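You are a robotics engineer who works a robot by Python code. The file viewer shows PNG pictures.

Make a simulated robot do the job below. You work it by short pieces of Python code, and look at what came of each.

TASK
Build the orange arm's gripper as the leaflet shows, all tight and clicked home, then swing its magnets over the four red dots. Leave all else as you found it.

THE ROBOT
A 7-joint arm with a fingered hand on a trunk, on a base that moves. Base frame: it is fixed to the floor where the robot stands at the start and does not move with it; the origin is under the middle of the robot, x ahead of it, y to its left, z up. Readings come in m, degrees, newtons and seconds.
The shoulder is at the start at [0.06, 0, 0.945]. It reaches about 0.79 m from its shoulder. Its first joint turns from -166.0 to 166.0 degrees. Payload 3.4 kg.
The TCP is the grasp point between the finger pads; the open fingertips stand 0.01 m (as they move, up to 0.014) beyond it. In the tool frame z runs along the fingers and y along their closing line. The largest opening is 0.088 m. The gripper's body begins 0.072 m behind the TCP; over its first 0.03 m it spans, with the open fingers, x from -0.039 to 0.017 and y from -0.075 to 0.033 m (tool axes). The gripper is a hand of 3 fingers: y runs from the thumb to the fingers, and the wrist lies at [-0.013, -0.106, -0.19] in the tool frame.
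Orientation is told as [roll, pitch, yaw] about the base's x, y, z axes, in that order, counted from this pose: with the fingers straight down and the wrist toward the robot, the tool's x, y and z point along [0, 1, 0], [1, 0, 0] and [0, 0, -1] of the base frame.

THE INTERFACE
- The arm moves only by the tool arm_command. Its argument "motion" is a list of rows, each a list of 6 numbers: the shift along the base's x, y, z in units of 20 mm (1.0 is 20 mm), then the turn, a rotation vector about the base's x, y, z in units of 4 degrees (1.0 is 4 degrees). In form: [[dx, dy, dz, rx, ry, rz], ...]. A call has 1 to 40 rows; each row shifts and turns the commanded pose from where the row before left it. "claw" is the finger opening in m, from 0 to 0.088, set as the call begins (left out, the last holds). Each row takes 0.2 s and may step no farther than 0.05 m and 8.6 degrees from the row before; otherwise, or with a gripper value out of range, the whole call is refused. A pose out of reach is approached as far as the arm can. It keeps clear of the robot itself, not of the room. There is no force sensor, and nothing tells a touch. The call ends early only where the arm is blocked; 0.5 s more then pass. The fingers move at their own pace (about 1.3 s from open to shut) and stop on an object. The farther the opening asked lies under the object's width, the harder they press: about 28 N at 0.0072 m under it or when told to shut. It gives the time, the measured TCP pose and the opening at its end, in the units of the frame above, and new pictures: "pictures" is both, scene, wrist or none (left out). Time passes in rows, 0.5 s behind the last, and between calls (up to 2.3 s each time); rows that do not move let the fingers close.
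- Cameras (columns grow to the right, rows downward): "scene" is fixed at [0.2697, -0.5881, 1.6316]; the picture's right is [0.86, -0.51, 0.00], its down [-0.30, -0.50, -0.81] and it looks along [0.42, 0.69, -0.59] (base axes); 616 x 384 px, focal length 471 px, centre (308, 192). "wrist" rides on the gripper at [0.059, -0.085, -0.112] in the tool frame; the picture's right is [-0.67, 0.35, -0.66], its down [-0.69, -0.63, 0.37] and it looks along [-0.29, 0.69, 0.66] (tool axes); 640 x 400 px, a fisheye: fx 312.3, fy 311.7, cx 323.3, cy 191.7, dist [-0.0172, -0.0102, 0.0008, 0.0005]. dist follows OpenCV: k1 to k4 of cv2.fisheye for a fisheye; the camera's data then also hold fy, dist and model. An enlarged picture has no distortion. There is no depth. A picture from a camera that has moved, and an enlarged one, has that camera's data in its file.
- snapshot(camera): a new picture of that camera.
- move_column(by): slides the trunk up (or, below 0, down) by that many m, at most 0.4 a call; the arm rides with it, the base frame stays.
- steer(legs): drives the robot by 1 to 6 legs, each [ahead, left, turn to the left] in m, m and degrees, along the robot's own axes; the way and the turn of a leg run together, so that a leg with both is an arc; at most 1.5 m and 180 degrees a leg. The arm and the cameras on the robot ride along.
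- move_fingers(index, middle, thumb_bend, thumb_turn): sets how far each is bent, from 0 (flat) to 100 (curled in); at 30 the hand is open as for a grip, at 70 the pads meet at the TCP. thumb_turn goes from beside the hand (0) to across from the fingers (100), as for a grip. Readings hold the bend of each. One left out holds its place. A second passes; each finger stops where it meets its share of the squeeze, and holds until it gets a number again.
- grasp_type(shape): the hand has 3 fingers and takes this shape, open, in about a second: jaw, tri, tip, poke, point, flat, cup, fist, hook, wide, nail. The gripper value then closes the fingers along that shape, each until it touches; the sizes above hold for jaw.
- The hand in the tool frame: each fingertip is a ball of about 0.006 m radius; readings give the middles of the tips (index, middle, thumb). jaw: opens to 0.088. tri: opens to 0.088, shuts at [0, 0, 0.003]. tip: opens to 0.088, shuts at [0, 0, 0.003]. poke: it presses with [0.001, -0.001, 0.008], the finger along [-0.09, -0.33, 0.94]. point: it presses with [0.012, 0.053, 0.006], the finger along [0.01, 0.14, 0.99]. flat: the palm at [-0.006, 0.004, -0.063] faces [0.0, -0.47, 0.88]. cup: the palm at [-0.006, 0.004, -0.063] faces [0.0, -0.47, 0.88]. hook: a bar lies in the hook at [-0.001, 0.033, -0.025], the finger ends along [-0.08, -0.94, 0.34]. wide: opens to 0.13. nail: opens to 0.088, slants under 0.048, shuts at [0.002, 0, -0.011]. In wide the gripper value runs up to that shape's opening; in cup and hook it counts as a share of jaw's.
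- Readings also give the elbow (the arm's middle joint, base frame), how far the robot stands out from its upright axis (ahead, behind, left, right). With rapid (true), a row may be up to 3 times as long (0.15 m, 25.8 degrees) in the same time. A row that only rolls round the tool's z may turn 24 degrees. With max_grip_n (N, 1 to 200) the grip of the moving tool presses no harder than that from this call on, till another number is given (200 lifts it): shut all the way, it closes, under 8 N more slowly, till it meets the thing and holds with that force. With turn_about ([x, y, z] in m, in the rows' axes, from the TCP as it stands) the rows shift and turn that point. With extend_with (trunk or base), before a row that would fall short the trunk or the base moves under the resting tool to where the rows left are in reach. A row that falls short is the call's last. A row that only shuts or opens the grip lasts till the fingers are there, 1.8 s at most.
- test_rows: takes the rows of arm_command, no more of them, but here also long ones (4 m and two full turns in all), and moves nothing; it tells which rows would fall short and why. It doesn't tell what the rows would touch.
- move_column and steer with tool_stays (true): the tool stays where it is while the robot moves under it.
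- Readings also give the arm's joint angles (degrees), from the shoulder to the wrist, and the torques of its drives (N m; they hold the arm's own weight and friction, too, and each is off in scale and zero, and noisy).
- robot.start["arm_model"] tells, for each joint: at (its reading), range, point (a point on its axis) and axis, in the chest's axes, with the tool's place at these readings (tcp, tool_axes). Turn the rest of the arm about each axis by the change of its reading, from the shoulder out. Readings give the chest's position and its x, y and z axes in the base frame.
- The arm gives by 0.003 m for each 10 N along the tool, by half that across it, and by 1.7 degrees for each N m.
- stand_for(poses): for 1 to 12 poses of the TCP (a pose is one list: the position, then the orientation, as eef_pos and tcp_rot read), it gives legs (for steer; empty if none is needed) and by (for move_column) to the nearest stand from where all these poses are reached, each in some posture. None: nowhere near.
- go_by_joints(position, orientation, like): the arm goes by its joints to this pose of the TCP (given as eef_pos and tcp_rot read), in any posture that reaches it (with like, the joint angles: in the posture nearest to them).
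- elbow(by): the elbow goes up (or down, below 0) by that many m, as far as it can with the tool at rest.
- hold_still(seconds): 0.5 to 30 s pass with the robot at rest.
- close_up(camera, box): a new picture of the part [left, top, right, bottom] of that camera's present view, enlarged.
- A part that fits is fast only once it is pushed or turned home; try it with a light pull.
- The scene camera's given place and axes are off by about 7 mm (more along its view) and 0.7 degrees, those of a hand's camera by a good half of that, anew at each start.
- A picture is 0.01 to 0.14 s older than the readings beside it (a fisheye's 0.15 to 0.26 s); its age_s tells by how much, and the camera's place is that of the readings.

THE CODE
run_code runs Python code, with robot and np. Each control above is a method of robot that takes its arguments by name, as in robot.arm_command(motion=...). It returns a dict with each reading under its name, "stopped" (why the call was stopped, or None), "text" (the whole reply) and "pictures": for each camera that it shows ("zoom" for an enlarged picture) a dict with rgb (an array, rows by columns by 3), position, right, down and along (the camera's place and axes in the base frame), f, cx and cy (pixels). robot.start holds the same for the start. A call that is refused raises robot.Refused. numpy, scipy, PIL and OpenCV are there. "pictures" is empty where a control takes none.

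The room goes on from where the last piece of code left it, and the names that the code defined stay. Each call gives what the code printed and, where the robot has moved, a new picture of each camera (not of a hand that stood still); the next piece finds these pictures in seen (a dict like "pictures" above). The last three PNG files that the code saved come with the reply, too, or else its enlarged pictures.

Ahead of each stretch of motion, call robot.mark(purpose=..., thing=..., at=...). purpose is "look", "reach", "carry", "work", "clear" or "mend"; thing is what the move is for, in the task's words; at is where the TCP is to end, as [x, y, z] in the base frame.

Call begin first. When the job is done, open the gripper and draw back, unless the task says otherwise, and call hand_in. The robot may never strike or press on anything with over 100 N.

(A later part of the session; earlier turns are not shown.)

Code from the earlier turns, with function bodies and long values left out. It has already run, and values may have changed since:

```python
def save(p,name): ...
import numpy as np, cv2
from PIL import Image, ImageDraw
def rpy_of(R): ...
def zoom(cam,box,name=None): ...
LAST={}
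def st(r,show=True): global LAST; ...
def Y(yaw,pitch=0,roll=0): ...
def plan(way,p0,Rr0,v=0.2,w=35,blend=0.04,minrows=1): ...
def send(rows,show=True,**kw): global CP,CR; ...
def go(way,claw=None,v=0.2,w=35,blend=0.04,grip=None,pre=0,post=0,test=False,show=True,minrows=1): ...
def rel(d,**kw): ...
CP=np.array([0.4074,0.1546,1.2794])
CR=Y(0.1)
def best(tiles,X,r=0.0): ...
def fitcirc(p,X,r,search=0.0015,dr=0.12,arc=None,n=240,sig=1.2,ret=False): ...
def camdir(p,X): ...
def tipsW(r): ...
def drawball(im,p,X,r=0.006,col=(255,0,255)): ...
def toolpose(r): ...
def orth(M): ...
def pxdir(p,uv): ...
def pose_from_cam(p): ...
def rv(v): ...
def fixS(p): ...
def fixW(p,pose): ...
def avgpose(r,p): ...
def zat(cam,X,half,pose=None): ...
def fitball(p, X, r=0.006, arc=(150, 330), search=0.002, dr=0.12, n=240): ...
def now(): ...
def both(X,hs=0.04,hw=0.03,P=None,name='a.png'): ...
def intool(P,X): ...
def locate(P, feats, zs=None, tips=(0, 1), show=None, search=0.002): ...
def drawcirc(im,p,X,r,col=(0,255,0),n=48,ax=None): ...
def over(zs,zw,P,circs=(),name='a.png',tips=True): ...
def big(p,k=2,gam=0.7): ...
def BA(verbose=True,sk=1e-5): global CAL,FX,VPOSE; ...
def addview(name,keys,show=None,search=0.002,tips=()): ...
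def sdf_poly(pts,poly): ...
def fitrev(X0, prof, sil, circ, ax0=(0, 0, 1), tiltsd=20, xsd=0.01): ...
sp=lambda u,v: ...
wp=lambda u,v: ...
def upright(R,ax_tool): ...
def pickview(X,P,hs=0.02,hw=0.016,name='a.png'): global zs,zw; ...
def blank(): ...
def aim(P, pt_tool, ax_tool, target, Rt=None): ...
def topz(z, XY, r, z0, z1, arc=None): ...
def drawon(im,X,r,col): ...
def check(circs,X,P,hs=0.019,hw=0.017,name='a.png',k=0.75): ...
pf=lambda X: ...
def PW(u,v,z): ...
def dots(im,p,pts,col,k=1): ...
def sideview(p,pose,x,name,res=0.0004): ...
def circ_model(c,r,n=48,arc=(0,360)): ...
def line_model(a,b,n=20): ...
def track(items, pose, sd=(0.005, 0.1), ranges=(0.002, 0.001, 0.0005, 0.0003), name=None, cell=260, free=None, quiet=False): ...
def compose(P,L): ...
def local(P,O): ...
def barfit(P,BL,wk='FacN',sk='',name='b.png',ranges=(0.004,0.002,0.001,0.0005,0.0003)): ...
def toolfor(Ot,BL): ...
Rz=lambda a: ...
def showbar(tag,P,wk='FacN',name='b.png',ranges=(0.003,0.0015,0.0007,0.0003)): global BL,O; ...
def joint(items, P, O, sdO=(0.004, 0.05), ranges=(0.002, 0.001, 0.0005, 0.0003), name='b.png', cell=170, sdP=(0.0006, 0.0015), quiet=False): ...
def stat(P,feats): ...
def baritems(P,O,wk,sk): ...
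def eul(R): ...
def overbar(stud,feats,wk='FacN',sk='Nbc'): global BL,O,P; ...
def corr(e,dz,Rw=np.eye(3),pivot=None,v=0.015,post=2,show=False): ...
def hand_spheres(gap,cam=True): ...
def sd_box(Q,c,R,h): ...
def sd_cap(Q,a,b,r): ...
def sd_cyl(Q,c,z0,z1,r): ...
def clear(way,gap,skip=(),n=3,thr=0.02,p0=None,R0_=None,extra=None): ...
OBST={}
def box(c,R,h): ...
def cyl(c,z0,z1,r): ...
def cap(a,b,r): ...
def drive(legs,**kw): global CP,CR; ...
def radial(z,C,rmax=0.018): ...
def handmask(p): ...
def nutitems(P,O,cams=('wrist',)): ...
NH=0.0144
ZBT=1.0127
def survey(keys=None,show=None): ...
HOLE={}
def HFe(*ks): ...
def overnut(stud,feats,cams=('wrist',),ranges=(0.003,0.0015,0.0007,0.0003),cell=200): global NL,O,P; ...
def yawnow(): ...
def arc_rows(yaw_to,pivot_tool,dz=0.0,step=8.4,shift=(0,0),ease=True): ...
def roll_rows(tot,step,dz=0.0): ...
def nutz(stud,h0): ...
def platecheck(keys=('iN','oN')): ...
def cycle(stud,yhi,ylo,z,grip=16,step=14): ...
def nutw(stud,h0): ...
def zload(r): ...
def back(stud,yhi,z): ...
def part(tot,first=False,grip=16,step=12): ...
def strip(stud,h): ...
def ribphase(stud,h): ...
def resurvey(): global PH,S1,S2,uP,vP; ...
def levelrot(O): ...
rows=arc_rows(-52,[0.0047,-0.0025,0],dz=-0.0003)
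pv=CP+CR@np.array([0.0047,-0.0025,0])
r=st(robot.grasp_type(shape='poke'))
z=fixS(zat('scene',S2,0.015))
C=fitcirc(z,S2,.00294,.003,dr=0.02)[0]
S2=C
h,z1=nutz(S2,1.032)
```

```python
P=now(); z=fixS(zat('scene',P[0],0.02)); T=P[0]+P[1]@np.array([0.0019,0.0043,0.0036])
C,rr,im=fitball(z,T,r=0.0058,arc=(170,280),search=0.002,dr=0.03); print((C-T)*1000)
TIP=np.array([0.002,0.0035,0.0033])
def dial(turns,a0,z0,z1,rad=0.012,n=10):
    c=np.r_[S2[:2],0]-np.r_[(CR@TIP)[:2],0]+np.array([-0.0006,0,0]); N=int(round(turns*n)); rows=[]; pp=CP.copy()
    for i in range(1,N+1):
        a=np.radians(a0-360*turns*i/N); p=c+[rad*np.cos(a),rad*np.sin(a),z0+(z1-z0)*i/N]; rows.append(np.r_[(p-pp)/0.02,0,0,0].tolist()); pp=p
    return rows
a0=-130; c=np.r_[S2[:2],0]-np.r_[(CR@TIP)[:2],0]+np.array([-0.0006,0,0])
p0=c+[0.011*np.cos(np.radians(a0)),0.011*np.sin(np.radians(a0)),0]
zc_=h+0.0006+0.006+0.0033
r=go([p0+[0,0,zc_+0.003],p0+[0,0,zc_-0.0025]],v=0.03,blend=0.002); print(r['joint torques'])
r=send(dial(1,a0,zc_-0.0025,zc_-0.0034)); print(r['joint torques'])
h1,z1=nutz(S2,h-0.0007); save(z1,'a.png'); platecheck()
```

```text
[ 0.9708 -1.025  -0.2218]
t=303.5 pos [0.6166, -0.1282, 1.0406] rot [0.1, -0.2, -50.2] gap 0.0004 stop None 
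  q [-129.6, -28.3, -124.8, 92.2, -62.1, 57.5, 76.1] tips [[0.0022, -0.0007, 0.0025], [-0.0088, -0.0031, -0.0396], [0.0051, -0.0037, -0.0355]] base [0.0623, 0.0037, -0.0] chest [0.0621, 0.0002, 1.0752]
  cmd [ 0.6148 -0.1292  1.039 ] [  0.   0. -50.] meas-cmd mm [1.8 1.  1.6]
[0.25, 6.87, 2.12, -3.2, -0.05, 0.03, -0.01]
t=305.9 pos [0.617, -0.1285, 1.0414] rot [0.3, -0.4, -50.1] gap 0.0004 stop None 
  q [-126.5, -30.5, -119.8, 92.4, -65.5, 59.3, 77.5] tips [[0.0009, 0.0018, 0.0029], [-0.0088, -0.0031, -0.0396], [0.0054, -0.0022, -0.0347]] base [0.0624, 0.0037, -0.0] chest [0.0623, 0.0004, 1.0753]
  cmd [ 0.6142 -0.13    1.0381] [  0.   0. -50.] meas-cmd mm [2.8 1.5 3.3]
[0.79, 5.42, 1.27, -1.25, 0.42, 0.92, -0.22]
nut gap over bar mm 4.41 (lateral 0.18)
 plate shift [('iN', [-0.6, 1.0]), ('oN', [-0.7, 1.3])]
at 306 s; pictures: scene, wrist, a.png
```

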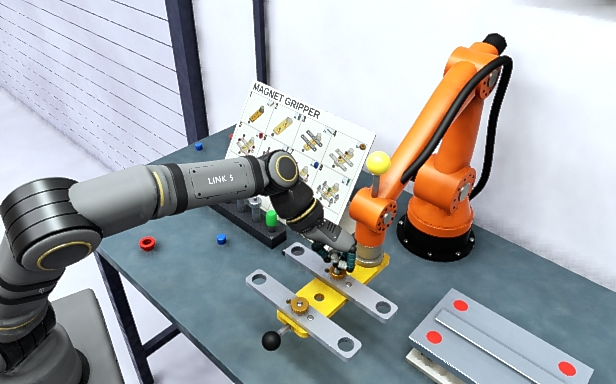

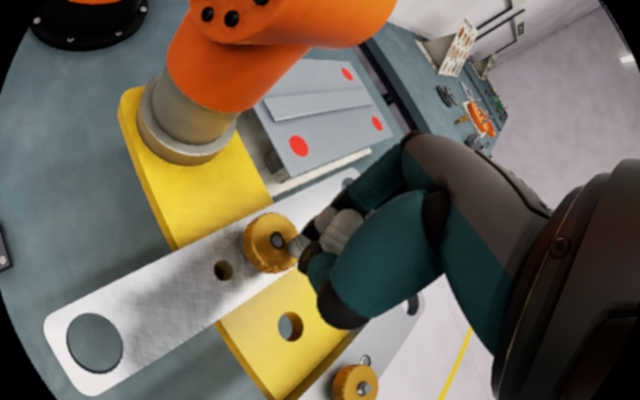

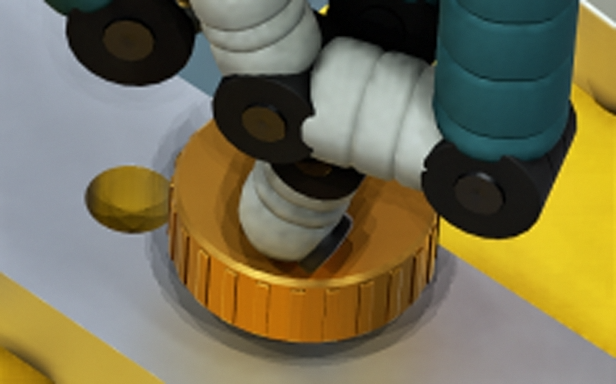

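```python
h=h1
r=go([CP+[0,0,0.012]],v=0.06,show=False)
r=st(robot.move_fingers(index=30)); print(r['bend'])
TIP=np.array([0.0047,0.0487,0.0021])
a0=-20
c=np.r_[S2[:2],0]-np.r_[(CR@TIP)[:2],0]+np.array([-0.0008,0,0]); dirv=np.array([np.cos(np.radians(a0)),np.sin(np.radians(a0)),0])
zc_=h-0.0042+0.0021
r=go([c+0.026*dirv+[0,0,CP[2]],c+0.026*dirv+[0,0,zc_],c+0.0225*dirv+[0,0,zc_]],v=0.06,blend=0.004,post=2)
P=now(); z=fixS(zat('scene',S2+0.01*dirv,0.03)); T=P[0]+P[1]@TIP
C,rr,im=fitball(z,T,r=0.0058,arc=(200,330),search=0.002,dr=0.03); print((C-T)*1000,(C-np.r_[S2[:2],h])*1000,np.linalg.norm((C-S2)[:2]))
im=z['rgb'].copy(); drawball(im,z,C); Image.fromarray(im).save('a.png')
```

```text
t=308.2 pos [0.6142, -0.1286, 1.0508] rot [0.1, -0.1, -50.2] gap 0.0303 stop None 
  q [-125.9, -29.9, -118.8, 91.4, -64.1, 60.7, 75.8] tips [[0.0036, 0.0177, 0.0069], [-0.0088, -0.0031, -0.0396], [0.0048, -0.0029, -0.0348]] base [0.0624, 0.0037, -0.0] chest [0.0623, 0.0002, 1.0753]
[55.0, 93.0, 100.0, 100.0]
t=310.6 pos [0.6111, -0.0966, 1.0299] rot [0.1, -0.1, -50.2] gap 0.0473 stop None 
  q [-129.7, -30.2, -119.3, 95.1, -66.8, 61.0, 83.0] tips [[0.0041, 0.0467, 0.0038], [-0.0088, -0.0031, -0.0396], [0.0048, -0.0029, -0.0348]] base [0.0623, 0.0037, -0.0] chest [0.0623, 0.0002, 1.0753]
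  cmd [ 0.6117 -0.0956  1.0294] [  0.   0. -50.] meas-cmd mm [-0.6 -1.   0.5]
[-1.5739  1.7917  0.3804] [19.3346 -7.1842 -3.2817] 0.02062620540780806
at 311 s; pictures: scene, wrist, a.png
```

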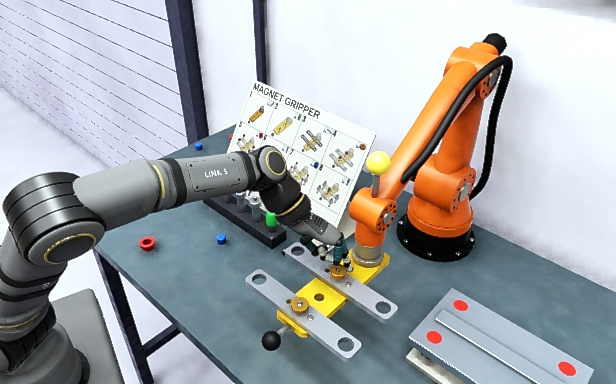

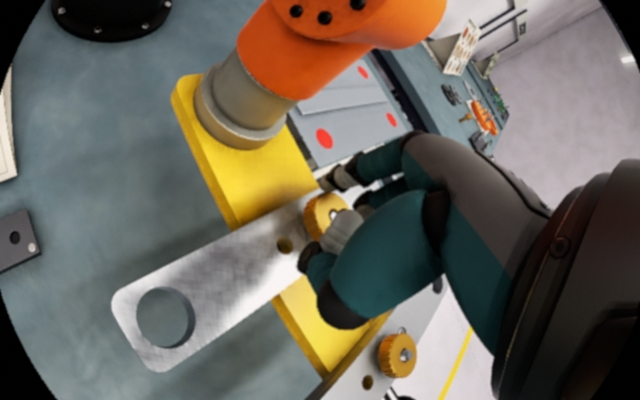

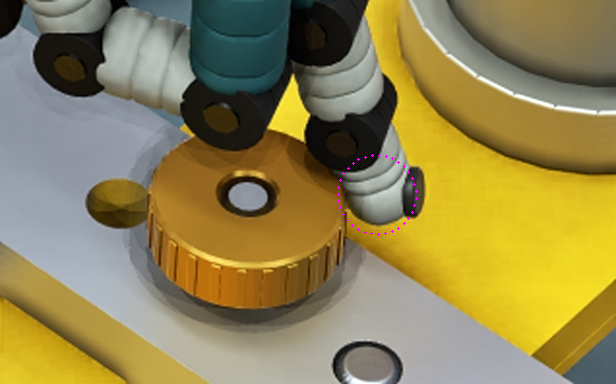

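```python
TIP=np.array([0.0041,0.0467,0.0035])
def orbit(turns,a0,z0,z1,rad=0.0195,n=14):
    c=np.r_[S2[:2],0]-np.r_[(CR@TIP)[:2],0]+np.array([0.0002,0.0004,0]); N=int(round(turns*n)); rows=[]; pp=CP.copy()
    for i in range(0,N+1):
        a=np.radians(a0-360*turns*i/N); p=c+[rad*np.cos(a),rad*np.sin(a),z0+(z1-z0)*i/N]; rows.append(np.r_[(p-pp)/0.02,0,0,0].tolist()); pp=p
    return rows
r=send(orbit(1,a0,CP[2],CP[2]-0.001)); print(r['joint torques'])
h1,z1=nutz(S2,h-0.001); save(z1,'a.png'); platecheck()
```

```text
t=314.2 pos [0.6117, -0.0974, 1.0301] rot [0.2, -0.1, -50.2] gap 0.0483 stop None 
  q [-128.9, -30.9, -118.2, 95.3, -67.7, 61.4, 83.3] tips [[0.005, 0.0486, 0.003], [-0.0088, -0.0031, -0.0396], [0.0047, -0.0034, -0.0341]] base [0.0623, 0.0037, -0.0] chest [0.0623, 0.0003, 1.0753]
  cmd [ 0.6116 -0.0953  1.0284] [  0.   0. -50.] meas-cmd mm [ 0.1 -2.1  1.7]
[0.0, 7.87, 2.74, -4.19, -0.42, -0.15, 0.03]
nut gap over bar mm 4.45 (lateral 0.02)
 plate shift [('iN', [-0.7, 1.0]), ('oN', [-0.7, 1.4])]
at 314 s; pictures: scene, wrist, a.png
```

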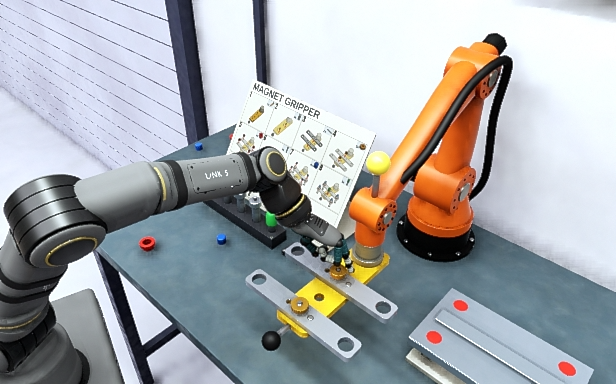

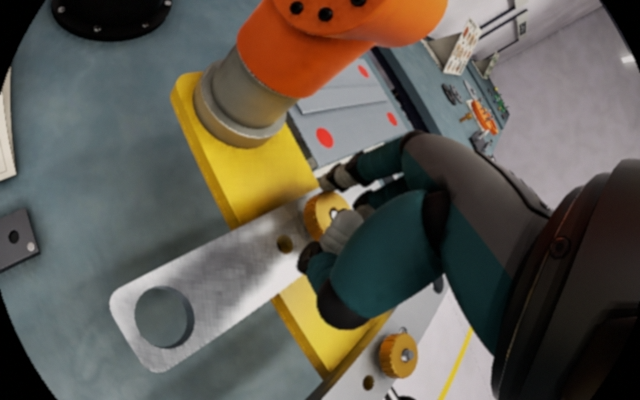

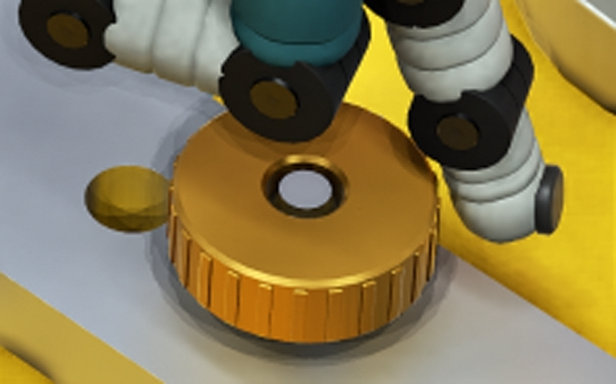

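```python
h=h1
r=go([CP+[0.002,-0.001,0.003],CP+[0.002,-0.001,0.022],np.r_[S2[:2]+[-0.004,0],1.054]],v=0.08,blend=0.005,show=False)
r=st(robot.grasp_type(shape='jaw'),False)
r=drive([[0.09,0,0]],tool_stays=True); print(r['elbow'])
zt=h-0.003
dn=[[0,0,0,0,0,0]]
for a in (100,110,120):
    rows=plan([np.r_[S2[:2],zt]],CP,CR,0.05)[0]+roll_rows(a-yawnow(),22)
    print(a,robot.test_rows(motion=rows)['text'].split('\n')[0][:150])
clear([(np.r_[S2[:2],zt-0.004],Y(a)) for a in (60,0,-65)],0.044,p0=np.r_[S2[:2],zt-0.004],R0_=Y(115),skip=('barIn','studs','plate'),thr=0.04)
clear([(np.r_[S2[:2],zt-0.004],Y(a)) for a in (-75,)],0.044,p0=np.r_[S2[:2],zt-0.004],R0_=Y(-60),skip=('barIn','studs','plate'),thr=0.04)
```

```text
t=321.5 pos [0.6226, -0.122, 1.0537] rot [0.1, -0.1, -50.2] gap 0.0875 stop stopped in leg 1: the robot was blocked (the scanner: something stands in the base's way); the commanded pose is now the measured one 
  q [-100.7, -9.6, -104.2, 110.3, -48.2, 48.8, 71.4] tips [[0.005, 0.0486, 0.003], [-0.0092, 0.0507, 0.0032], [-0.0002, -0.0499, 0.0009]] base [0.1435, 0.0027, 0.1] chest [0.144, 0.0001, 1.0749]
  meas-cmd [ 0.3  0.2 -0.3] [  0.   0. -50.]
[0.2441, -0.0459, 1.3304]
100 every row is in reach
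110 every row is in reach
120 every row is in reach
clearance: [('owrist', 9, 'link7', 0.0), ('oarm', 26, 'palm', 0.0)]
clearance: [('owrist', 32, 'index', 0.0)]
at 321 s; pictures: scene, wrist
```

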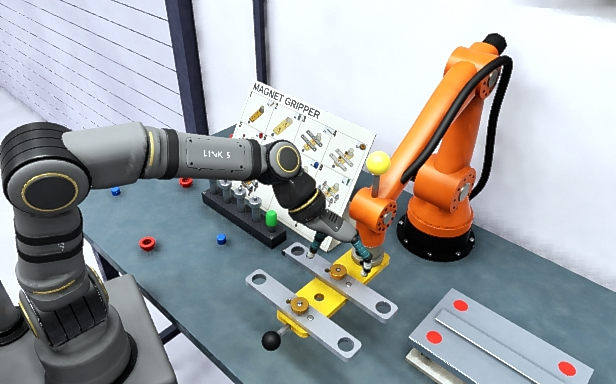

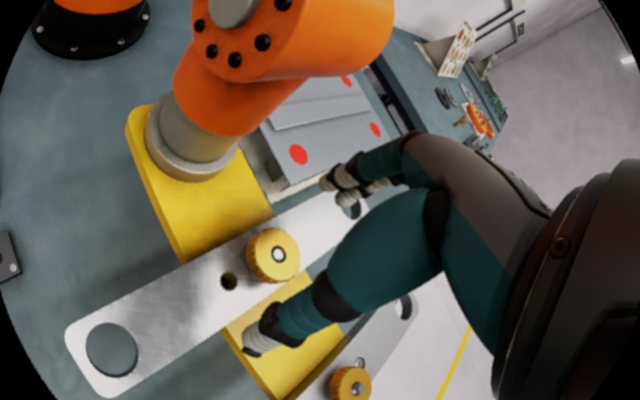

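```python
CP=np.array(LAST['eef_pos']); CR=Y(-50)
S2n=S2.copy()
r=go([CP+[0,0,-0.005],np.r_[S2[:2],h-0.003]+[-0.0003,-0.0002,0]],claw=0.044,pre=2,v=0.06,show=False)
def cycle(stud,yhi,ylo,z,grip=14,step=14):
    c=np.r_[stud[:2],z]+np.array([-0.0005,-0.0001,0.0003]); d=c-CP
    r=send([[0]*6,np.r_[d/0.02,0,0,0].tolist()]+roll_rows(yhi-yawnow(),22),show=False,claw=0.044); a=r['eef_pos']
    if r['stopped']: return r
    r=send([[0]*6]*4+roll_rows(ylo-yhi,step),show=False,claw=0.0,max_grip_n=grip); print(' t=%.0f'%r['time_s'],a,'turned',r['eef_pos'],r['tcp_rot'],r['fingertips'],r['joint angles'],r['stopped'])
    return r
for i in range(2):
    r=cycle(S2,102,-76,h-0.003)
    z=fixS(zat('scene',S2,0.015)); C=fitcirc(z,S2,.00294,.002,dr=0.02)[0]; print(' stud',((C-S2)*1000).round(1))
    if np.linalg.norm(C-S2)<0.0018: S2=C
    h=nutw(S2,h-0.0006)
    if r['stopped']: break
```

```text
t=332 [0.6265, -0.122, 1.0274] turned [0.6251, -0.1221, 1.0279] [-0.1, 0.0, -76.2] [[0.0041, 0.0173, 0.0042], [-0.0086, 0.0145, 0.002], [0.0, -0.0175, 0.0015]] [-129.1, -20.2, -124.6, 103.0, -58.0, 69.2, 102.0] None
 stud [0.  0.1 0. ]
nut gap over bar mm 3.75 (lateral 0.14)
 t=341 [0.6263, -0.1236, 1.0257] turned [0.6239, -0.1218, 1.026] [0.2, 0.0, -76.3] [[0.0059, 0.0163, 0.0044], [-0.0096, 0.0146, 0.0016], [0.0003, -0.0163, 0.003]] [-128.8, -20.3, -124.3, 103.4, -58.3, 69.0, 102.7] None
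 stud [-0. -0.  0.]
nut gap over bar mm 3.16 (lateral 0.15)
at 341 s; pictures: scene, wrist, b.png
```

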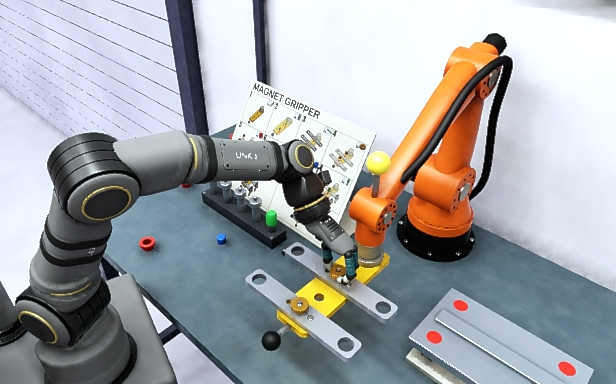

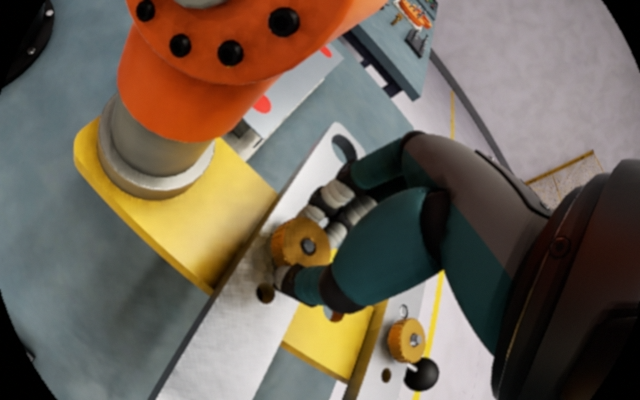

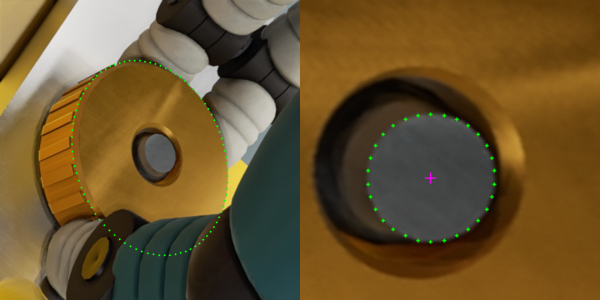

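```python
for i in range(5):
    if (h-NH-ZBT)<0.00048: break
    r=cycle(S2,102,-76,h-0.0026)
    h=nutw(S2,h-0.0006)
    if r['stopped']: break
platecheck()
```

```text
t=350 [0.6276, -0.1234, 1.0263] turned [0.6248, -0.1233, 1.028] [0.2, -0.2, -76.4] [[0.0046, 0.0162, 0.0047], [-0.0087, 0.0145, 0.0023], [-0.0005, -0.0189, 0.0024]] [-129.6, -20.0, -125.2, 103.2, -58.1, 68.9, 102.6] None
nut gap over bar mm 2.50 (lateral 0.03)
 t=359 [0.6266, -0.1238, 1.0266] turned [0.6261, -0.1238, 1.0265] [0.4, -0.3, -76.1] [[0.0047, 0.0163, 0.0027], [-0.0099, 0.0136, 0.0018], [0.0003, -0.0189, 0.002]] [-129.7, -19.9, -125.4, 103.6, -58.2, 68.2, 102.6] None
nut gap over bar mm 1.93 (lateral 0.01)
 t=368 [0.6261, -0.1237, 1.0263] turned [0.6256, -0.1242, 1.026] [0.3, -0.2, -75.9] [[0.005, 0.0164, 0.0036], [-0.0095, 0.0147, 0.0028], [-0.0022, -0.0174, 0.0024]] [-129.7, -19.8, -125.5, 103.5, -58.0, 68.3, 102.3] None
nut gap over bar mm 1.29 (lateral 0.05)
 t=377 [0.6255, -0.1221, 1.0255] turned [0.6256, -0.1238, 1.0271] [0.3, -0.3, -76.0] [[0.0048, 0.0161, 0.0041], [-0.0097, 0.0139, 0.003], [-0.0017, -0.0181, 0.0019]] [-130.1, -19.9, -126.0, 103.7, -58.2, 68.0, 102.8] None
nut gap over bar mm 0.59 (lateral 0.04)
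 t=386 [0.6265, -0.1212, 1.025] turned [0.6248, -0.1223, 1.0248] [0.4, -0.3, -76.0] [[0.0047, 0.0166, 0.0026], [-0.0108, 0.0153, 0.0032], [-0.0026, -0.0172, 0.0026]] [-129.9, -19.7, -125.9, 103.9, -58.1, 67.8, 102.7] None
nut gap over bar mm 0.06 (lateral 0.06)
 plate shift [('iN', [-0.6, 1.0]), ('oN', [-0.7, 1.3])]
at 386 s; pictures: scene, wrist, b.png
```

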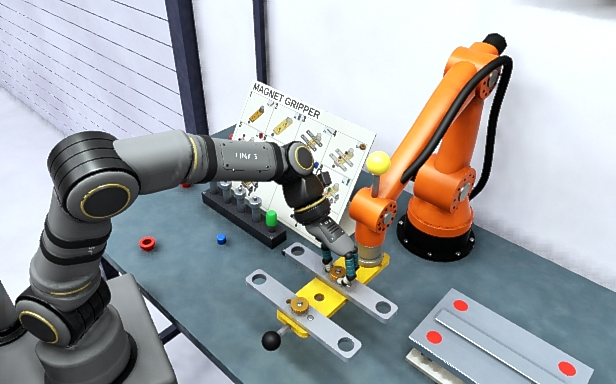

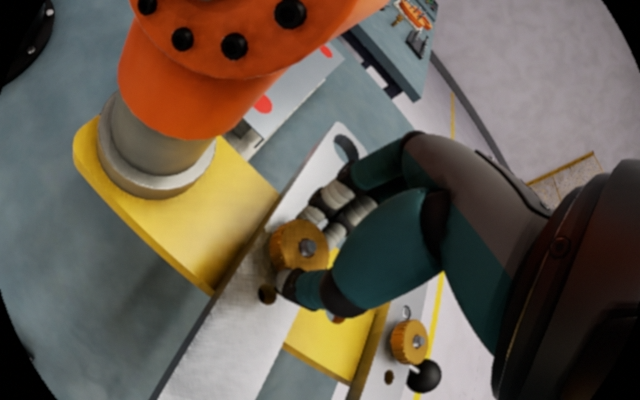

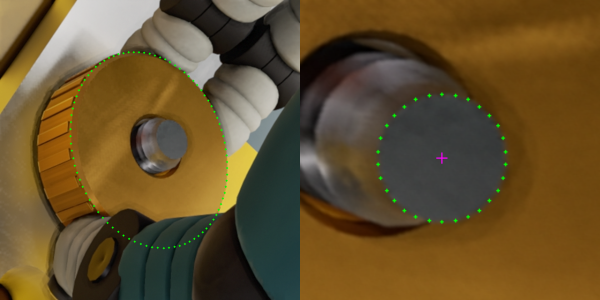

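```python
def phase(im):
    g=im[8:16,:,:].astype(float).mean((0,2))-im[25:50].astype(float).mean((0,2)); x=np.arange(len(g)); g=(g-g.mean())*np.hanning(len(g))
    return np.degrees(np.angle((g*np.exp(-2j*np.pi*x/90)).sum()))/24
back(S2,65,h-0.003)
r=part(-70,True,grip=18); sts=[ribphase(S2,h)]
for i in range(3):
    r=part(-20,step=8); sts.append(ribphase(S2,h)); 
    print('  phase',phase(sts[-2]).round(1),phase(sts[-1]).round(1))
    if abs((phase(sts[-1])-phase(sts[-2])+7.5)%15-7.5)<0.7: break
h=nutw(S2,h); platecheck()
Image.fromarray(np.vstack(sts)).save('a.png')
```

```text
yaw -5 lag -0.1 [0.6267, -0.1235, 1.0239] [[0.0056, 0.017, 0.0038], [-0.0089, 0.0139, 0.0032], [-0.001, -0.0177, 0.0023]] [-1.24, 3.91, 3.47, -5.8, 0.23, -1.13, 0.14] None
  stud shift [ 0.03 -0.01]
 yaw -25 lag 0.3 [0.6271, -0.1223, 1.0228] [[0.0054, 0.0152, 0.004], [-0.0105, 0.0138, 0.0021], [-0.0028, -0.0179, 0.0022]] [-0.1, 3.19, 1.67, -6.23, 0.07, -1.02, 0.23] None
  stud shift [0.01 0.03]
  phase -5.7 6.8
 yaw -45 lag 0.7 [0.6273, -0.1228, 1.0231] [[0.0067, 0.0139, 0.0038], [-0.0105, 0.0138, 0.0021], [-0.0057, -0.0186, 0.0021]] [-0.28, 4.54, 1.14, -6.67, -0.34, -0.67, 0.38] None
  stud shift [-0.    0.06]
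  phase 6.8 2.6
 yaw -65 lag 0.2 [0.6328, -0.1234, 1.0237] [[0.0051, 0.0101, 0.0018], [-0.0105, 0.0138, 0.0021], [0.0119, 0.0019, -0.0034]] [0.16, 5.67, 0.85, -1.6, 0.76, 2.49, -0.42] None
  stud shift [-0.02  0.13]
  phase 2.6 6.2
nut gap over bar mm -0.94 (lateral 1.14)
 plate shift [('iN', [-0.8, 1.1]), ('oN', [-0.9, 1.5])]
at 397 s; pictures: scene, wrist, b.png, a.png
```

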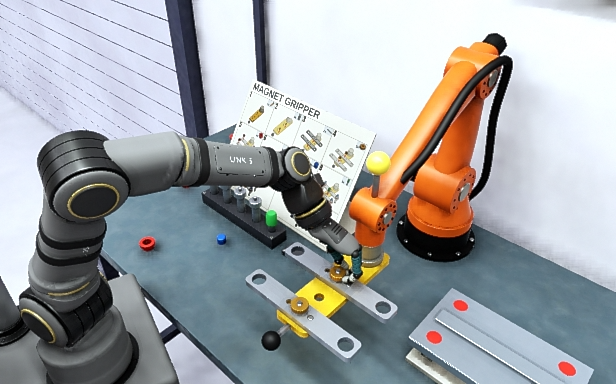

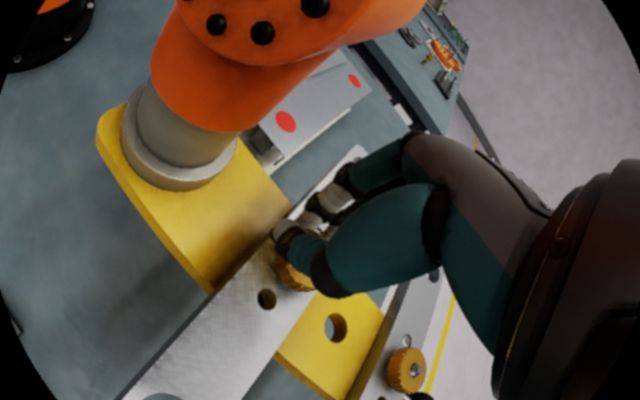

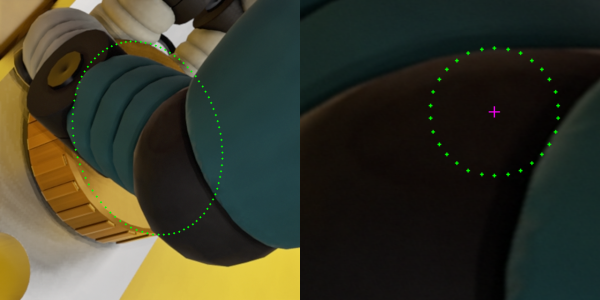

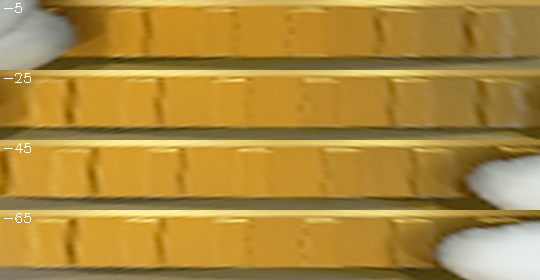

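```python
h=ZBT+NH-0.0002
r=send([[0]*6]*3,claw=0.046)
r=back(S2,-15,h-0.0025); print(r['eef_pos'],r['fingertips']); sts=[ribphase(S2,h)]
r=send([[0]*6]*4,show=False,claw=0.0,max_grip_n=28); print(r['eef_pos'],r['fingertips']); sts.append(ribphase(S2,h))
for i in range(2):
    r=part(-11,step=8); sts.append(ribphase(S2,h))
print([phase(s).round(1) for s in sts]); platecheck()
Image.fromarray(np.vstack(sts)).save('a.png')
```

```text
t=399.6 pos [0.6266, -0.123, 1.024] rot [0.1, -0.2, -65.0] gap 0.0472 stop None 
  q [-122.3, -16.5, -120.8, 108.2, -57.9, 58.9, 93.3] tips [[0.0056, 0.0291, 0.0033], [-0.0091, 0.0296, 0.0021], [-0.0001, -0.03, 0.0027]] base [0.1435, 0.0027, 0.1] chest [0.1433, 0.0007, 1.0742]
  cmd [ 0.6259 -0.1223  1.0245] [  0.   0. -65.] meas-cmd mm [ 0.7 -0.7 -0.5]
[0.627, -0.1231, 1.024] [[0.0045, 0.0278, 0.0035], [-0.009, 0.0277, 0.0034], [-0.0004, -0.0289, 0.0029]]
  stud shift [-0.12  0.47]
[0.6262, -0.1212, 1.0249] [[0.0046, 0.0155, 0.0029], [-0.0103, 0.0152, 0.0033], [0.0002, -0.0185, 0.003]]
  stud shift [-0.04  0.17]
 yaw -26 lag 0.3 [0.627, -0.1235, 1.023] [[0.0046, 0.0155, 0.0029], [-0.009, 0.0147, 0.0032], [-0.0006, -0.0179, 0.0021]] [1.39, 3.41, -0.91, -5.71, -0.57, -0.27, -0.01] None
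  stud shift [ 0.07 -0.21]
 yaw -37 lag 0.1 [0.627, -0.1234, 1.0232] [[0.0046, 0.0155, 0.0029], [-0.0085, 0.0159, 0.0025], [-0.0007, -0.0169, 0.0015]] [1.74, 4.26, -1.14, -4.69, -0.58, 0.42, -0.03] None
  stud shift [ 0.16 -0.51]
[np.float64(4.7), np.float64(3.7), np.float64(-3.6), np.float64(5.4)]
 plate shift [('iN', [-0.5, 0.5]), ('oN', [-0.6, 0.8])]
at 406 s; pictures: scene, wrist, a.png
```

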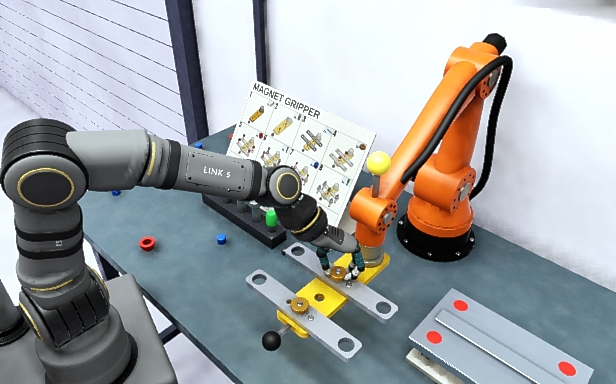

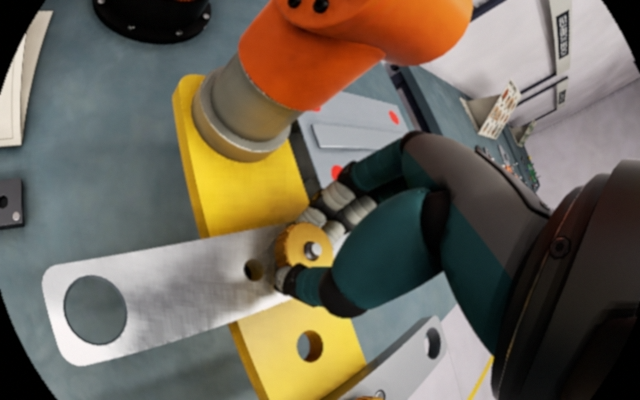

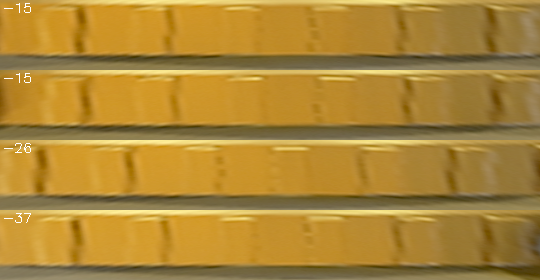

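```python
sts=sts[-1:]
for i in range(3):
    r=part(-11,step=8); sts.append(ribphase(S2,h))
    d=(phase(sts[-1])-phase(sts[-2]))%15; print('  nut turned',round(d,1))
    if d<0.7 or d>14.3 or abs(r['fingertips'][2][0])>0.0045: break
Image.fromarray(np.vstack(sts)).save('a.png'); h_=nutw(S2,h)
```

```text
yaw -48 lag 0.3 [0.6288, -0.1216, 1.0239] [[0.0049, 0.0145, 0.0036], [-0.0085, 0.0159, 0.0025], [-0.0018, -0.0182, 0.0022]] [2.66, 5.06, -0.76, -4.94, -0.52, 0.93, -0.04] None
  stud shift [ 0.21 -0.66]
  nut turned 5.0
 yaw -59 lag 0.7 [0.6302, -0.1216, 1.0248] [[0.0019, 0.0141, 0.0031], [-0.0085, 0.0159, 0.0025], [-0.0009, -0.0181, 0.0016]] [3.04, 6.31, -1.16, -2.92, -0.17, 2.4, -0.05] None
  stud shift [ 0.19 -0.6 ]
  nut turned 7.9
 yaw -70 lag 0.8 [0.6323, -0.1207, 1.0236] [[0.0037, 0.0139, 0.0031], [-0.0092, 0.0171, 0.0031], [-0.0012, -0.0175, 0.0024]] [3.13, 5.17, -1.85, -1.72, 0.18, 3.01, -0.07] None
  stud shift [ 0.13 -0.4 ]
  nut turned 5.2
nut gap over bar mm -0.27 (lateral 0.07)
at 409 s; pictures: scene, wrist, a.png, b.png
```

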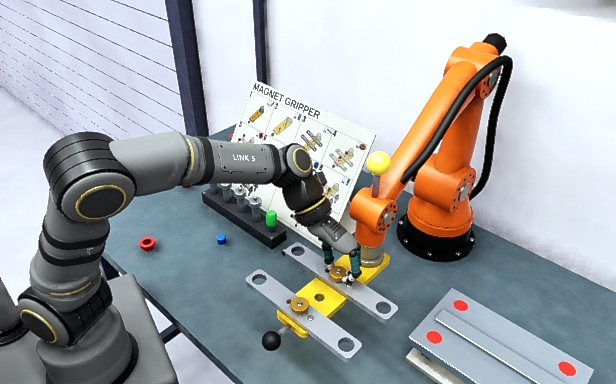

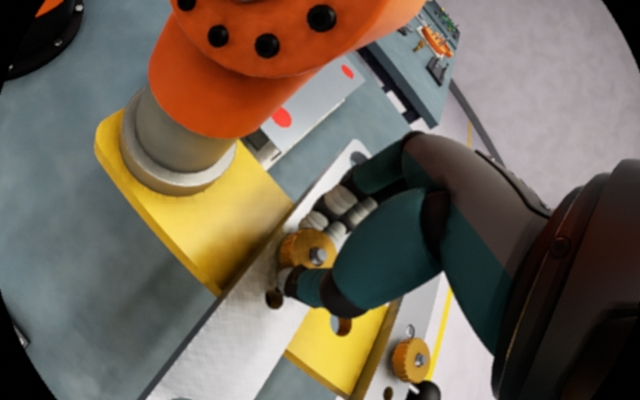

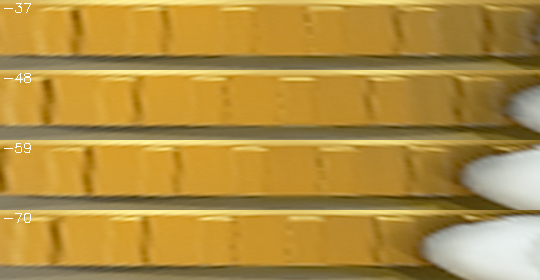

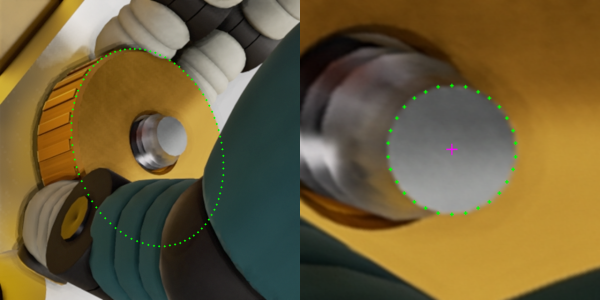

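```python
def tighten(stud,y0=-12,n=5):
    r=send([[0]*6]*2,claw=0.046,show=False)
    r=back(stud,y0,h-0.0025); sts=[ribphase(stud,h)]
    r=send([[0]*6]*4,show=False,claw=0.0,max_grip_n=28); print(r['eef_pos'],r['fingertips']); sts.append(ribphase(stud,h))
    still=0
    for i in range(n):
        r=part(-11,step=8); sts.append(ribphase(stud,h))
        d=(phase(sts[-1])-phase(sts[-2])+2)%15-2; print('  nut turned',round(d,1))
        still=still+1 if d<0.7 else 0
        if still>=2 or abs(r['fingertips'][2][0])>0.0045: break
    Image.fromarray(np.vstack(sts)).save('a.png')
tighten(S2); h_=nutw(S2,h); platecheck()
```

```text
stud shift [ 0.07 -0.22]
[0.6332, -0.1203, 1.0302] [[0.0028, -0.0118, -0.0069], [-0.01, 0.0006, -0.0031], [0.0004, 0.0194, -0.0123]]
  stud shift [2.99 1.85]
 yaw -23 lag 0.1 [0.6273, -0.1253, 1.028] [[0.0032, -0.0186, -0.0073], [-0.0076, -0.0091, -0.0031], [-0.0009, 0.0185, -0.0093]] [-2.38, 0.89, 2.25, 0.55, 0.71, 0.75, 0.12] None
  stud shift [ 1.25 -2.73]
  nut turned 9.4
 yaw -34 lag 0.1 [0.6261, -0.1259, 1.028] [[0.0036, -0.0213, -0.0105], [-0.0076, -0.0108, -0.0043], [-0.0008, 0.023, -0.0132]] [-3.74, 1.18, 3.51, -1.54, 1.02, -0.54, 0.31] None
  stud shift [-0.19  0.98]
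  nut turned 5.2
 yaw -45 lag 0.3 [0.6257, -0.128, 1.0295] [[0.0045, -0.0179, -0.0074], [-0.0078, -0.0098, -0.0038], [-0.0011, 0.0204, -0.0103]] [-3.59, 1.16, 3.31, -0.67, 1.15, -0.76, 0.23] None
  stud shift [-0.24  0.98]
  nut turned -0.6
 yaw -56 lag -0.2 [0.6264, -0.1259, 1.0297] [[0.0041, -0.0124, -0.003], [-0.008, -0.0067, -0.0027], [-0.0025, 0.0143, -0.0068]] [-2.73, 0.66, 2.78, -0.01, 1.16, -0.76, -0.03] None
  stud shift [-2.44  1.57]
  nut turned 6.7
 yaw -67 lag 0.0 [0.6247, -0.1245, 1.0275] [[0.0028, -0.0191, -0.0078], [-0.0076, -0.0115, -0.0046], [-0.0008, 0.0206, -0.0117]] [-1.76, 3.17, 2.33, -2.71, 0.5, -0.75, 0.12] None
  stud shift [-1.12  1.1 ]
  nut turned 4.8
nut gap over bar mm -0.71 (lateral 0.71)
 plate shift [('iN', [-1.5, 1.4]), ('oN', [-1.7, 2.4])]
at 422 s; pictures: scene, wrist, a.png, b.png
```

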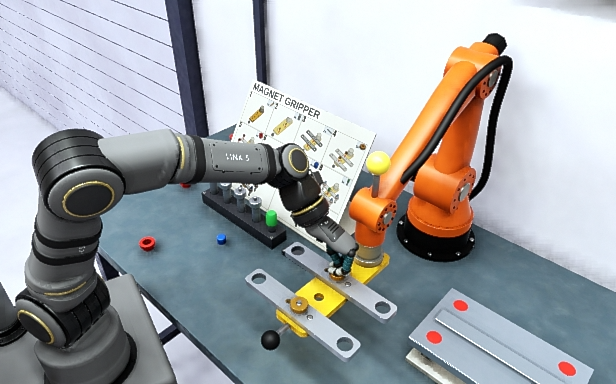

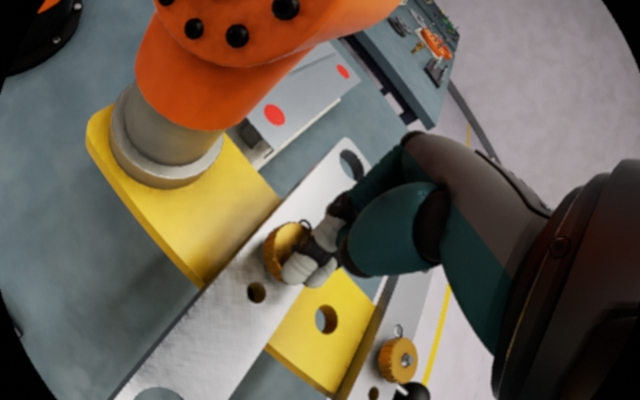

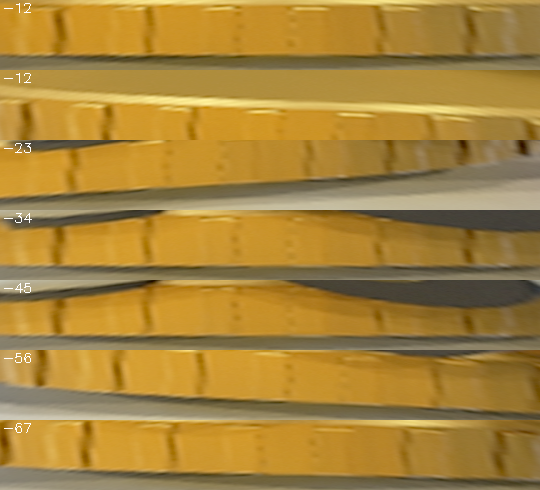

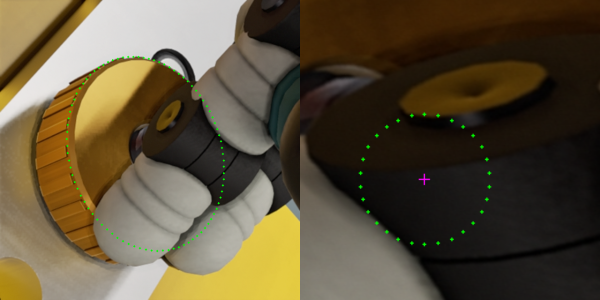

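```python
robot.mark(purpose='mend',thing='second knurled nut',at=np.r_[S2[:2],h-0.0036].tolist())
r=go([CP+[0,0,0.02]],v=0.08,show=False)
r=go([(np.r_[S2[:2],1.046],Y(-12))],claw=0.046,w=60,post=2,show=False)
z=fixS(zat('scene',S2,0.015)); C=fitcirc(z,S2,.00294,.003,dr=0.02)[0]; print((C-S2)*1000); S2=C
r=go([np.r_[S2[:2],h-0.0036]+[-0.0006,0,0]],v=0.05,post=1)
sts=[ribphase(S2,h)]
r=send([[0]*6]*4,show=False,claw=0.0,max_grip_n=23); print(r['eef_pos'],r['fingertips']); sts.append(ribphase(S2,h))
def good(r): t=r['fingertips']; return t[2][1]<-0.013 and t[0][1]>0.009 and t[1][1]>0.009 and abs(t[2][0])<0.0045
robot.mark(purpose='work',thing='second knurled nut',at=np.r_[S2[:2],h-0.0036].tolist())
still=0
for i in range(5):
    if not good(r): break
    r=part(-11,step=8); sts.append(ribphase(S2,h))
    d=(phase(sts[-1])-phase(sts[-2])+2)%15-2; print('  nut turned',round(d,1))
    still=still+1 if d<0.7 else 0
    if still>=2: break
Image.fromarray(np.vstack(sts)).save('a.png')
```

```text
[-0.0938  0.4647  0.    ]
t=426.7 pos [0.6252, -0.1232, 1.0238] rot [0.1, 0.0, -12.1] gap 0.0453 stop None 
  q [-94.9, -7.1, -111.6, 115.9, -5.8, 24.7, -2.5] tips [[0.0051, 0.0287, 0.0038], [-0.0094, 0.0293, 0.0027], [-0.0006, -0.0301, 0.0016]] base [0.1435, 0.0027, 0.1] chest [0.1432, 0.0012, 1.0742]
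  cmd [ 0.6255 -0.1217  1.0233] [  0.   0. -12.] meas-cmd mm [-0.3 -1.5  0.5]
  stud shift [-0.01 -0.03]
[0.6276, -0.1197, 1.0281] [[0.0032, 0.0108, 0.0037], [-0.0092, 0.0139, 0.0053], [-0.0008, -0.0144, 0.0016]]
  stud shift [ 0.87 -3.04]
 yaw -23 lag 0.4 [0.6309, -0.1185, 1.0276] [[0.0044, 0.0068, 0.0037], [-0.008, 0.0136, 0.0049], [-0.0069, -0.0148, 0.0019]] [4.17, 1.57, -3.54, 0.79, -0.94, 2.02, -0.44] None
  stud shift [ 0.99 -3.38]
  nut turned -0.2
at 430 s; pictures: scene, wrist, a.png
```

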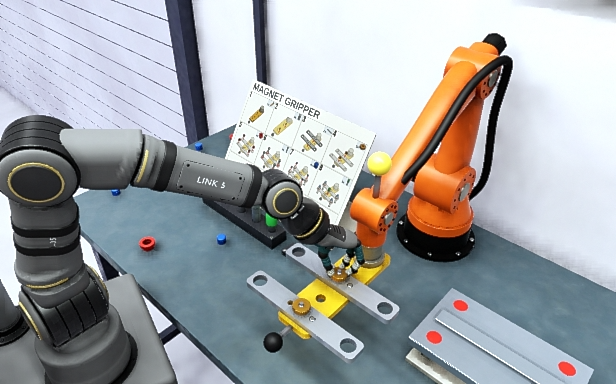

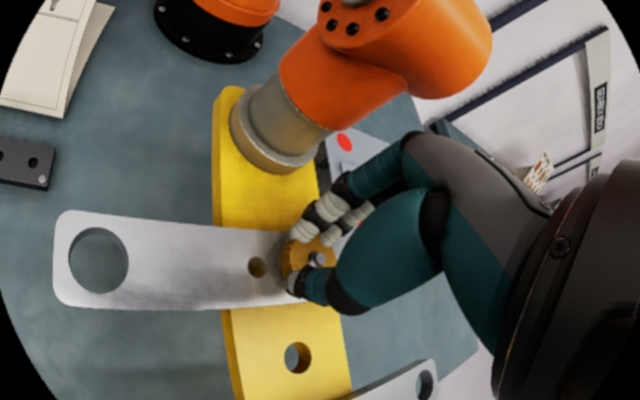

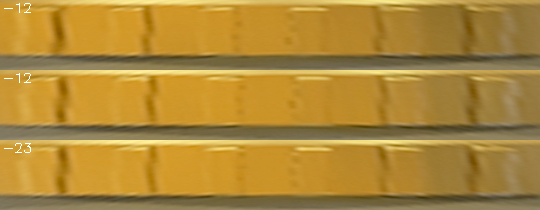

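```python
r=send([[0]*6]*3,claw=0.044,show=False)
z=fixS(zat('scene',S2,0.015)); C=fitcirc(z,S2,.00294,.004,dr=0.02)[0]; print((C-S2)*1000); S2=C
r=go([(np.r_[S2[:2],h-0.0038]+[-0.0006,0.0004,0],Y(-18))],v=0.05,post=1)
sts=[ribphase(S2,h)]
r=send([[0]*6]*4,show=False,claw=0.021,max_grip_n=28); print(r['eef_pos'],r['fingertips'],r['joint torques']); sts.append(ribphase(S2,h))
still=0
for i in range(4):
    if not good(r): break
    r=part(-11,step=8); sts.append(ribphase(S2,h))
    d=(phase(sts[-1])-phase(sts[-2])+2)%15-2; print('  nut turned',round(d,1))
    still=still+1 if d<0.7 else 0
    if still>=3: break
Image.fromarray(np.vstack(sts)).save('a.png')
```

```text
[3.9489 0.363  0.    ]
t=433.2 pos [0.63, -0.1209, 1.0228] rot [-0.2, -0.1, -18.2] gap 0.0436 stop None 
  q [-102.6, -7.1, -117.1, 115.6, -17.5, 24.8, 14.8] tips [[0.005, 0.0279, 0.003], [-0.0092, 0.028, 0.0026], [-0.0001, -0.0291, 0.002]] base [0.1435, 0.0027, 0.1] chest [0.1431, 0.0002, 1.0745]
  cmd [ 0.6295 -0.1209  1.0231] [  0.   0. -18.] meas-cmd mm [ 0.5  0.  -0.3]
  stud shift [1.36 0.67]
[0.629, -0.1208, 1.023] [[0.0046, 0.0159, 0.0038], [-0.0088, 0.0171, 0.0034], [-0.0001, -0.0178, 0.0008]] [1.84, 3.76, -0.71, -4.75, -0.3, -0.32, -0.06]
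  stud shift [ 2.2  -2.81]
 yaw -29 lag 0.4 [0.6306, -0.1189, 1.0231] [[0.0046, 0.0159, 0.0038], [-0.0085, 0.0172, 0.0033], [-0.0001, -0.0178, 0.0008]] [2.29, 3.69, -1.68, -4.34, -0.44, 0.38, -0.03] None
  stud shift [0.26 0.32]
  nut turned 7.2
 yaw -40 lag 0.3 [0.6309, -0.1205, 1.0272] [[0.0046, 0.0159, 0.0038], [-0.0099, 0.0156, 0.0028], [-0.0001, -0.0178, 0.0008]] [2.1, 1.45, -1.57, -0.76, 0.01, 1.15, -0.14] None
  stud shift [-0.4   0.65]
  nut turned 10.9
 yaw -51 lag 0.3 [0.6296, -0.1202, 1.0269] [[0.0046, 0.0159, 0.0038], [-0.009, 0.0147, 0.0017], [-0.0001, -0.0178, 0.0008]] [1.62, 1.69, -1.07, -0.59, 0.32, 0.83, -0.07] None
  stud shift [-1.55  2.78]
  nut turned 4.9
 yaw -62 lag 0.2 [0.6298, -0.1232, 1.0278] [[0.0046, 0.0159, 0.0038], [-0.0088, 0.0154, 0.0029], [-0.0001, -0.0178, 0.0008]] [-0.57, 1.92, 0.43, -1.04, 0.75, -0.15, 0.01] None
  stud shift [-1.55  2.85]
  nut turned 1.1
at 440 s; pictures: scene, wrist, a.png
```

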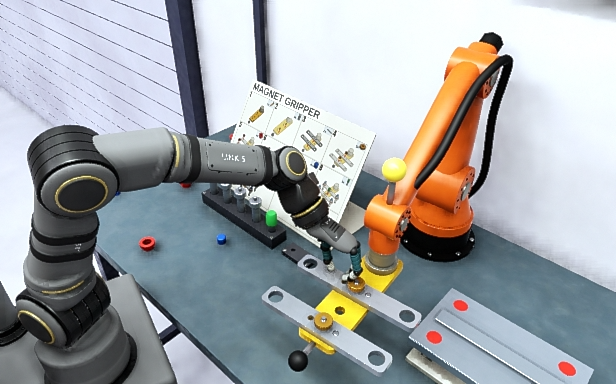

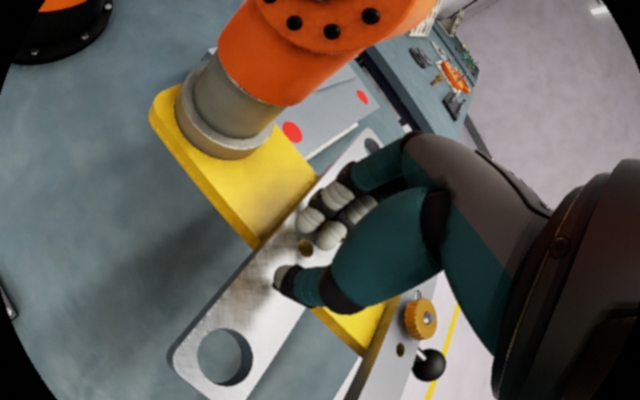

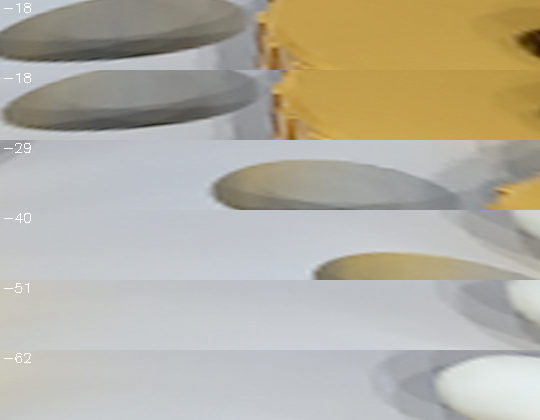

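```python
import glob,os
print(sorted(glob.glob('*')))
print(HOLE); print(list(OBST.keys())); print(CP,rpy_of(CR)); print(LAST.keys() if isinstance(LAST,dict) else LAST)
```

```text
['a.png', 'b.png', 'c.png', 'lib.py', 'lib2.py', 'lib3.py', 'lib4.py', 'lib5.py', 'lib6.py', 'lib7.py', 'lib8.py', 'now.json', 'pics', 'printed.txt']
{'iF': array([ 0.598 , -0.0279,  1.0127]), 'ia': array([ 0.6192, -0.0997,  1.0127]), 'iN': array([ 0.6546, -0.2194,  1.0127]), 'oF': array([ 0.502 , -0.0559,  1.0127]), 'oa': array([ 0.5231, -0.1276,  1.0127]), 'oN': array([ 0.5585, -0.2474,  1.0127]), 'ob': array([ 0.5372, -0.1755,  1.0127]), 'ib': array([ 0.6334, -0.1475,  1.0127])}
['plate', 'barIn', 'studs', 'blackball', 'owrist', 'yellow', 'oarm', 'obase', 'leaflet', 'holder', 'rack', 'blank', 'barOut', 'nuts']
[ 0.6295 -0.1209  1.0231] [  0.   0. -62.]
dict_keys(['stopped', 'text', 'time_s', 'eef_pos', 'tcp_rot', 'finger_gap', 'shape', 'bend', 'fingertips', 'joint angles', 'joint torques', 'elbow', "joints allow a turn about the tool's z of", 'trunk travel left (down, up)', 'robot x, y, heading', 'stands out', 'chest position', 'chest axes', 'pictures'])
at 440 s; pictures: none, as the robot has not moved
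```

```python
robot.mark(purpose='mend',thing='knurled nut',at=[0.630,-0.122,1.07])
r=go([CP+[0,0,0.047]],v=0.08,post=2)
s=robot.snapshot(camera='scene')['pictures']['scene']
z=zoom('scene',[250,230,450,384],'a.png')
```

```text
t=441.9 pos [0.6305, -0.1225, 1.0679] rot [-0.2, -0.2, -61.9] gap 0.02 stop None 
  q [-121.6, -12.0, -121.3, 102.8, -50.0, 60.3, 81.8] tips [[0.0046, 0.0159, 0.0038], [-0.0093, 0.0163, 0.0046], [-0.0001, -0.0178, 0.0008]] base [0.1435, 0.0027, 0.1] chest [0.1437, -0.0001, 1.0741]
  cmd [ 0.6295 -0.1209  1.0701] [  0.   0. -62.] meas-cmd mm [ 1.  -1.6 -2.2]
at 442 s; pictures: scene, wrist, a.png
```

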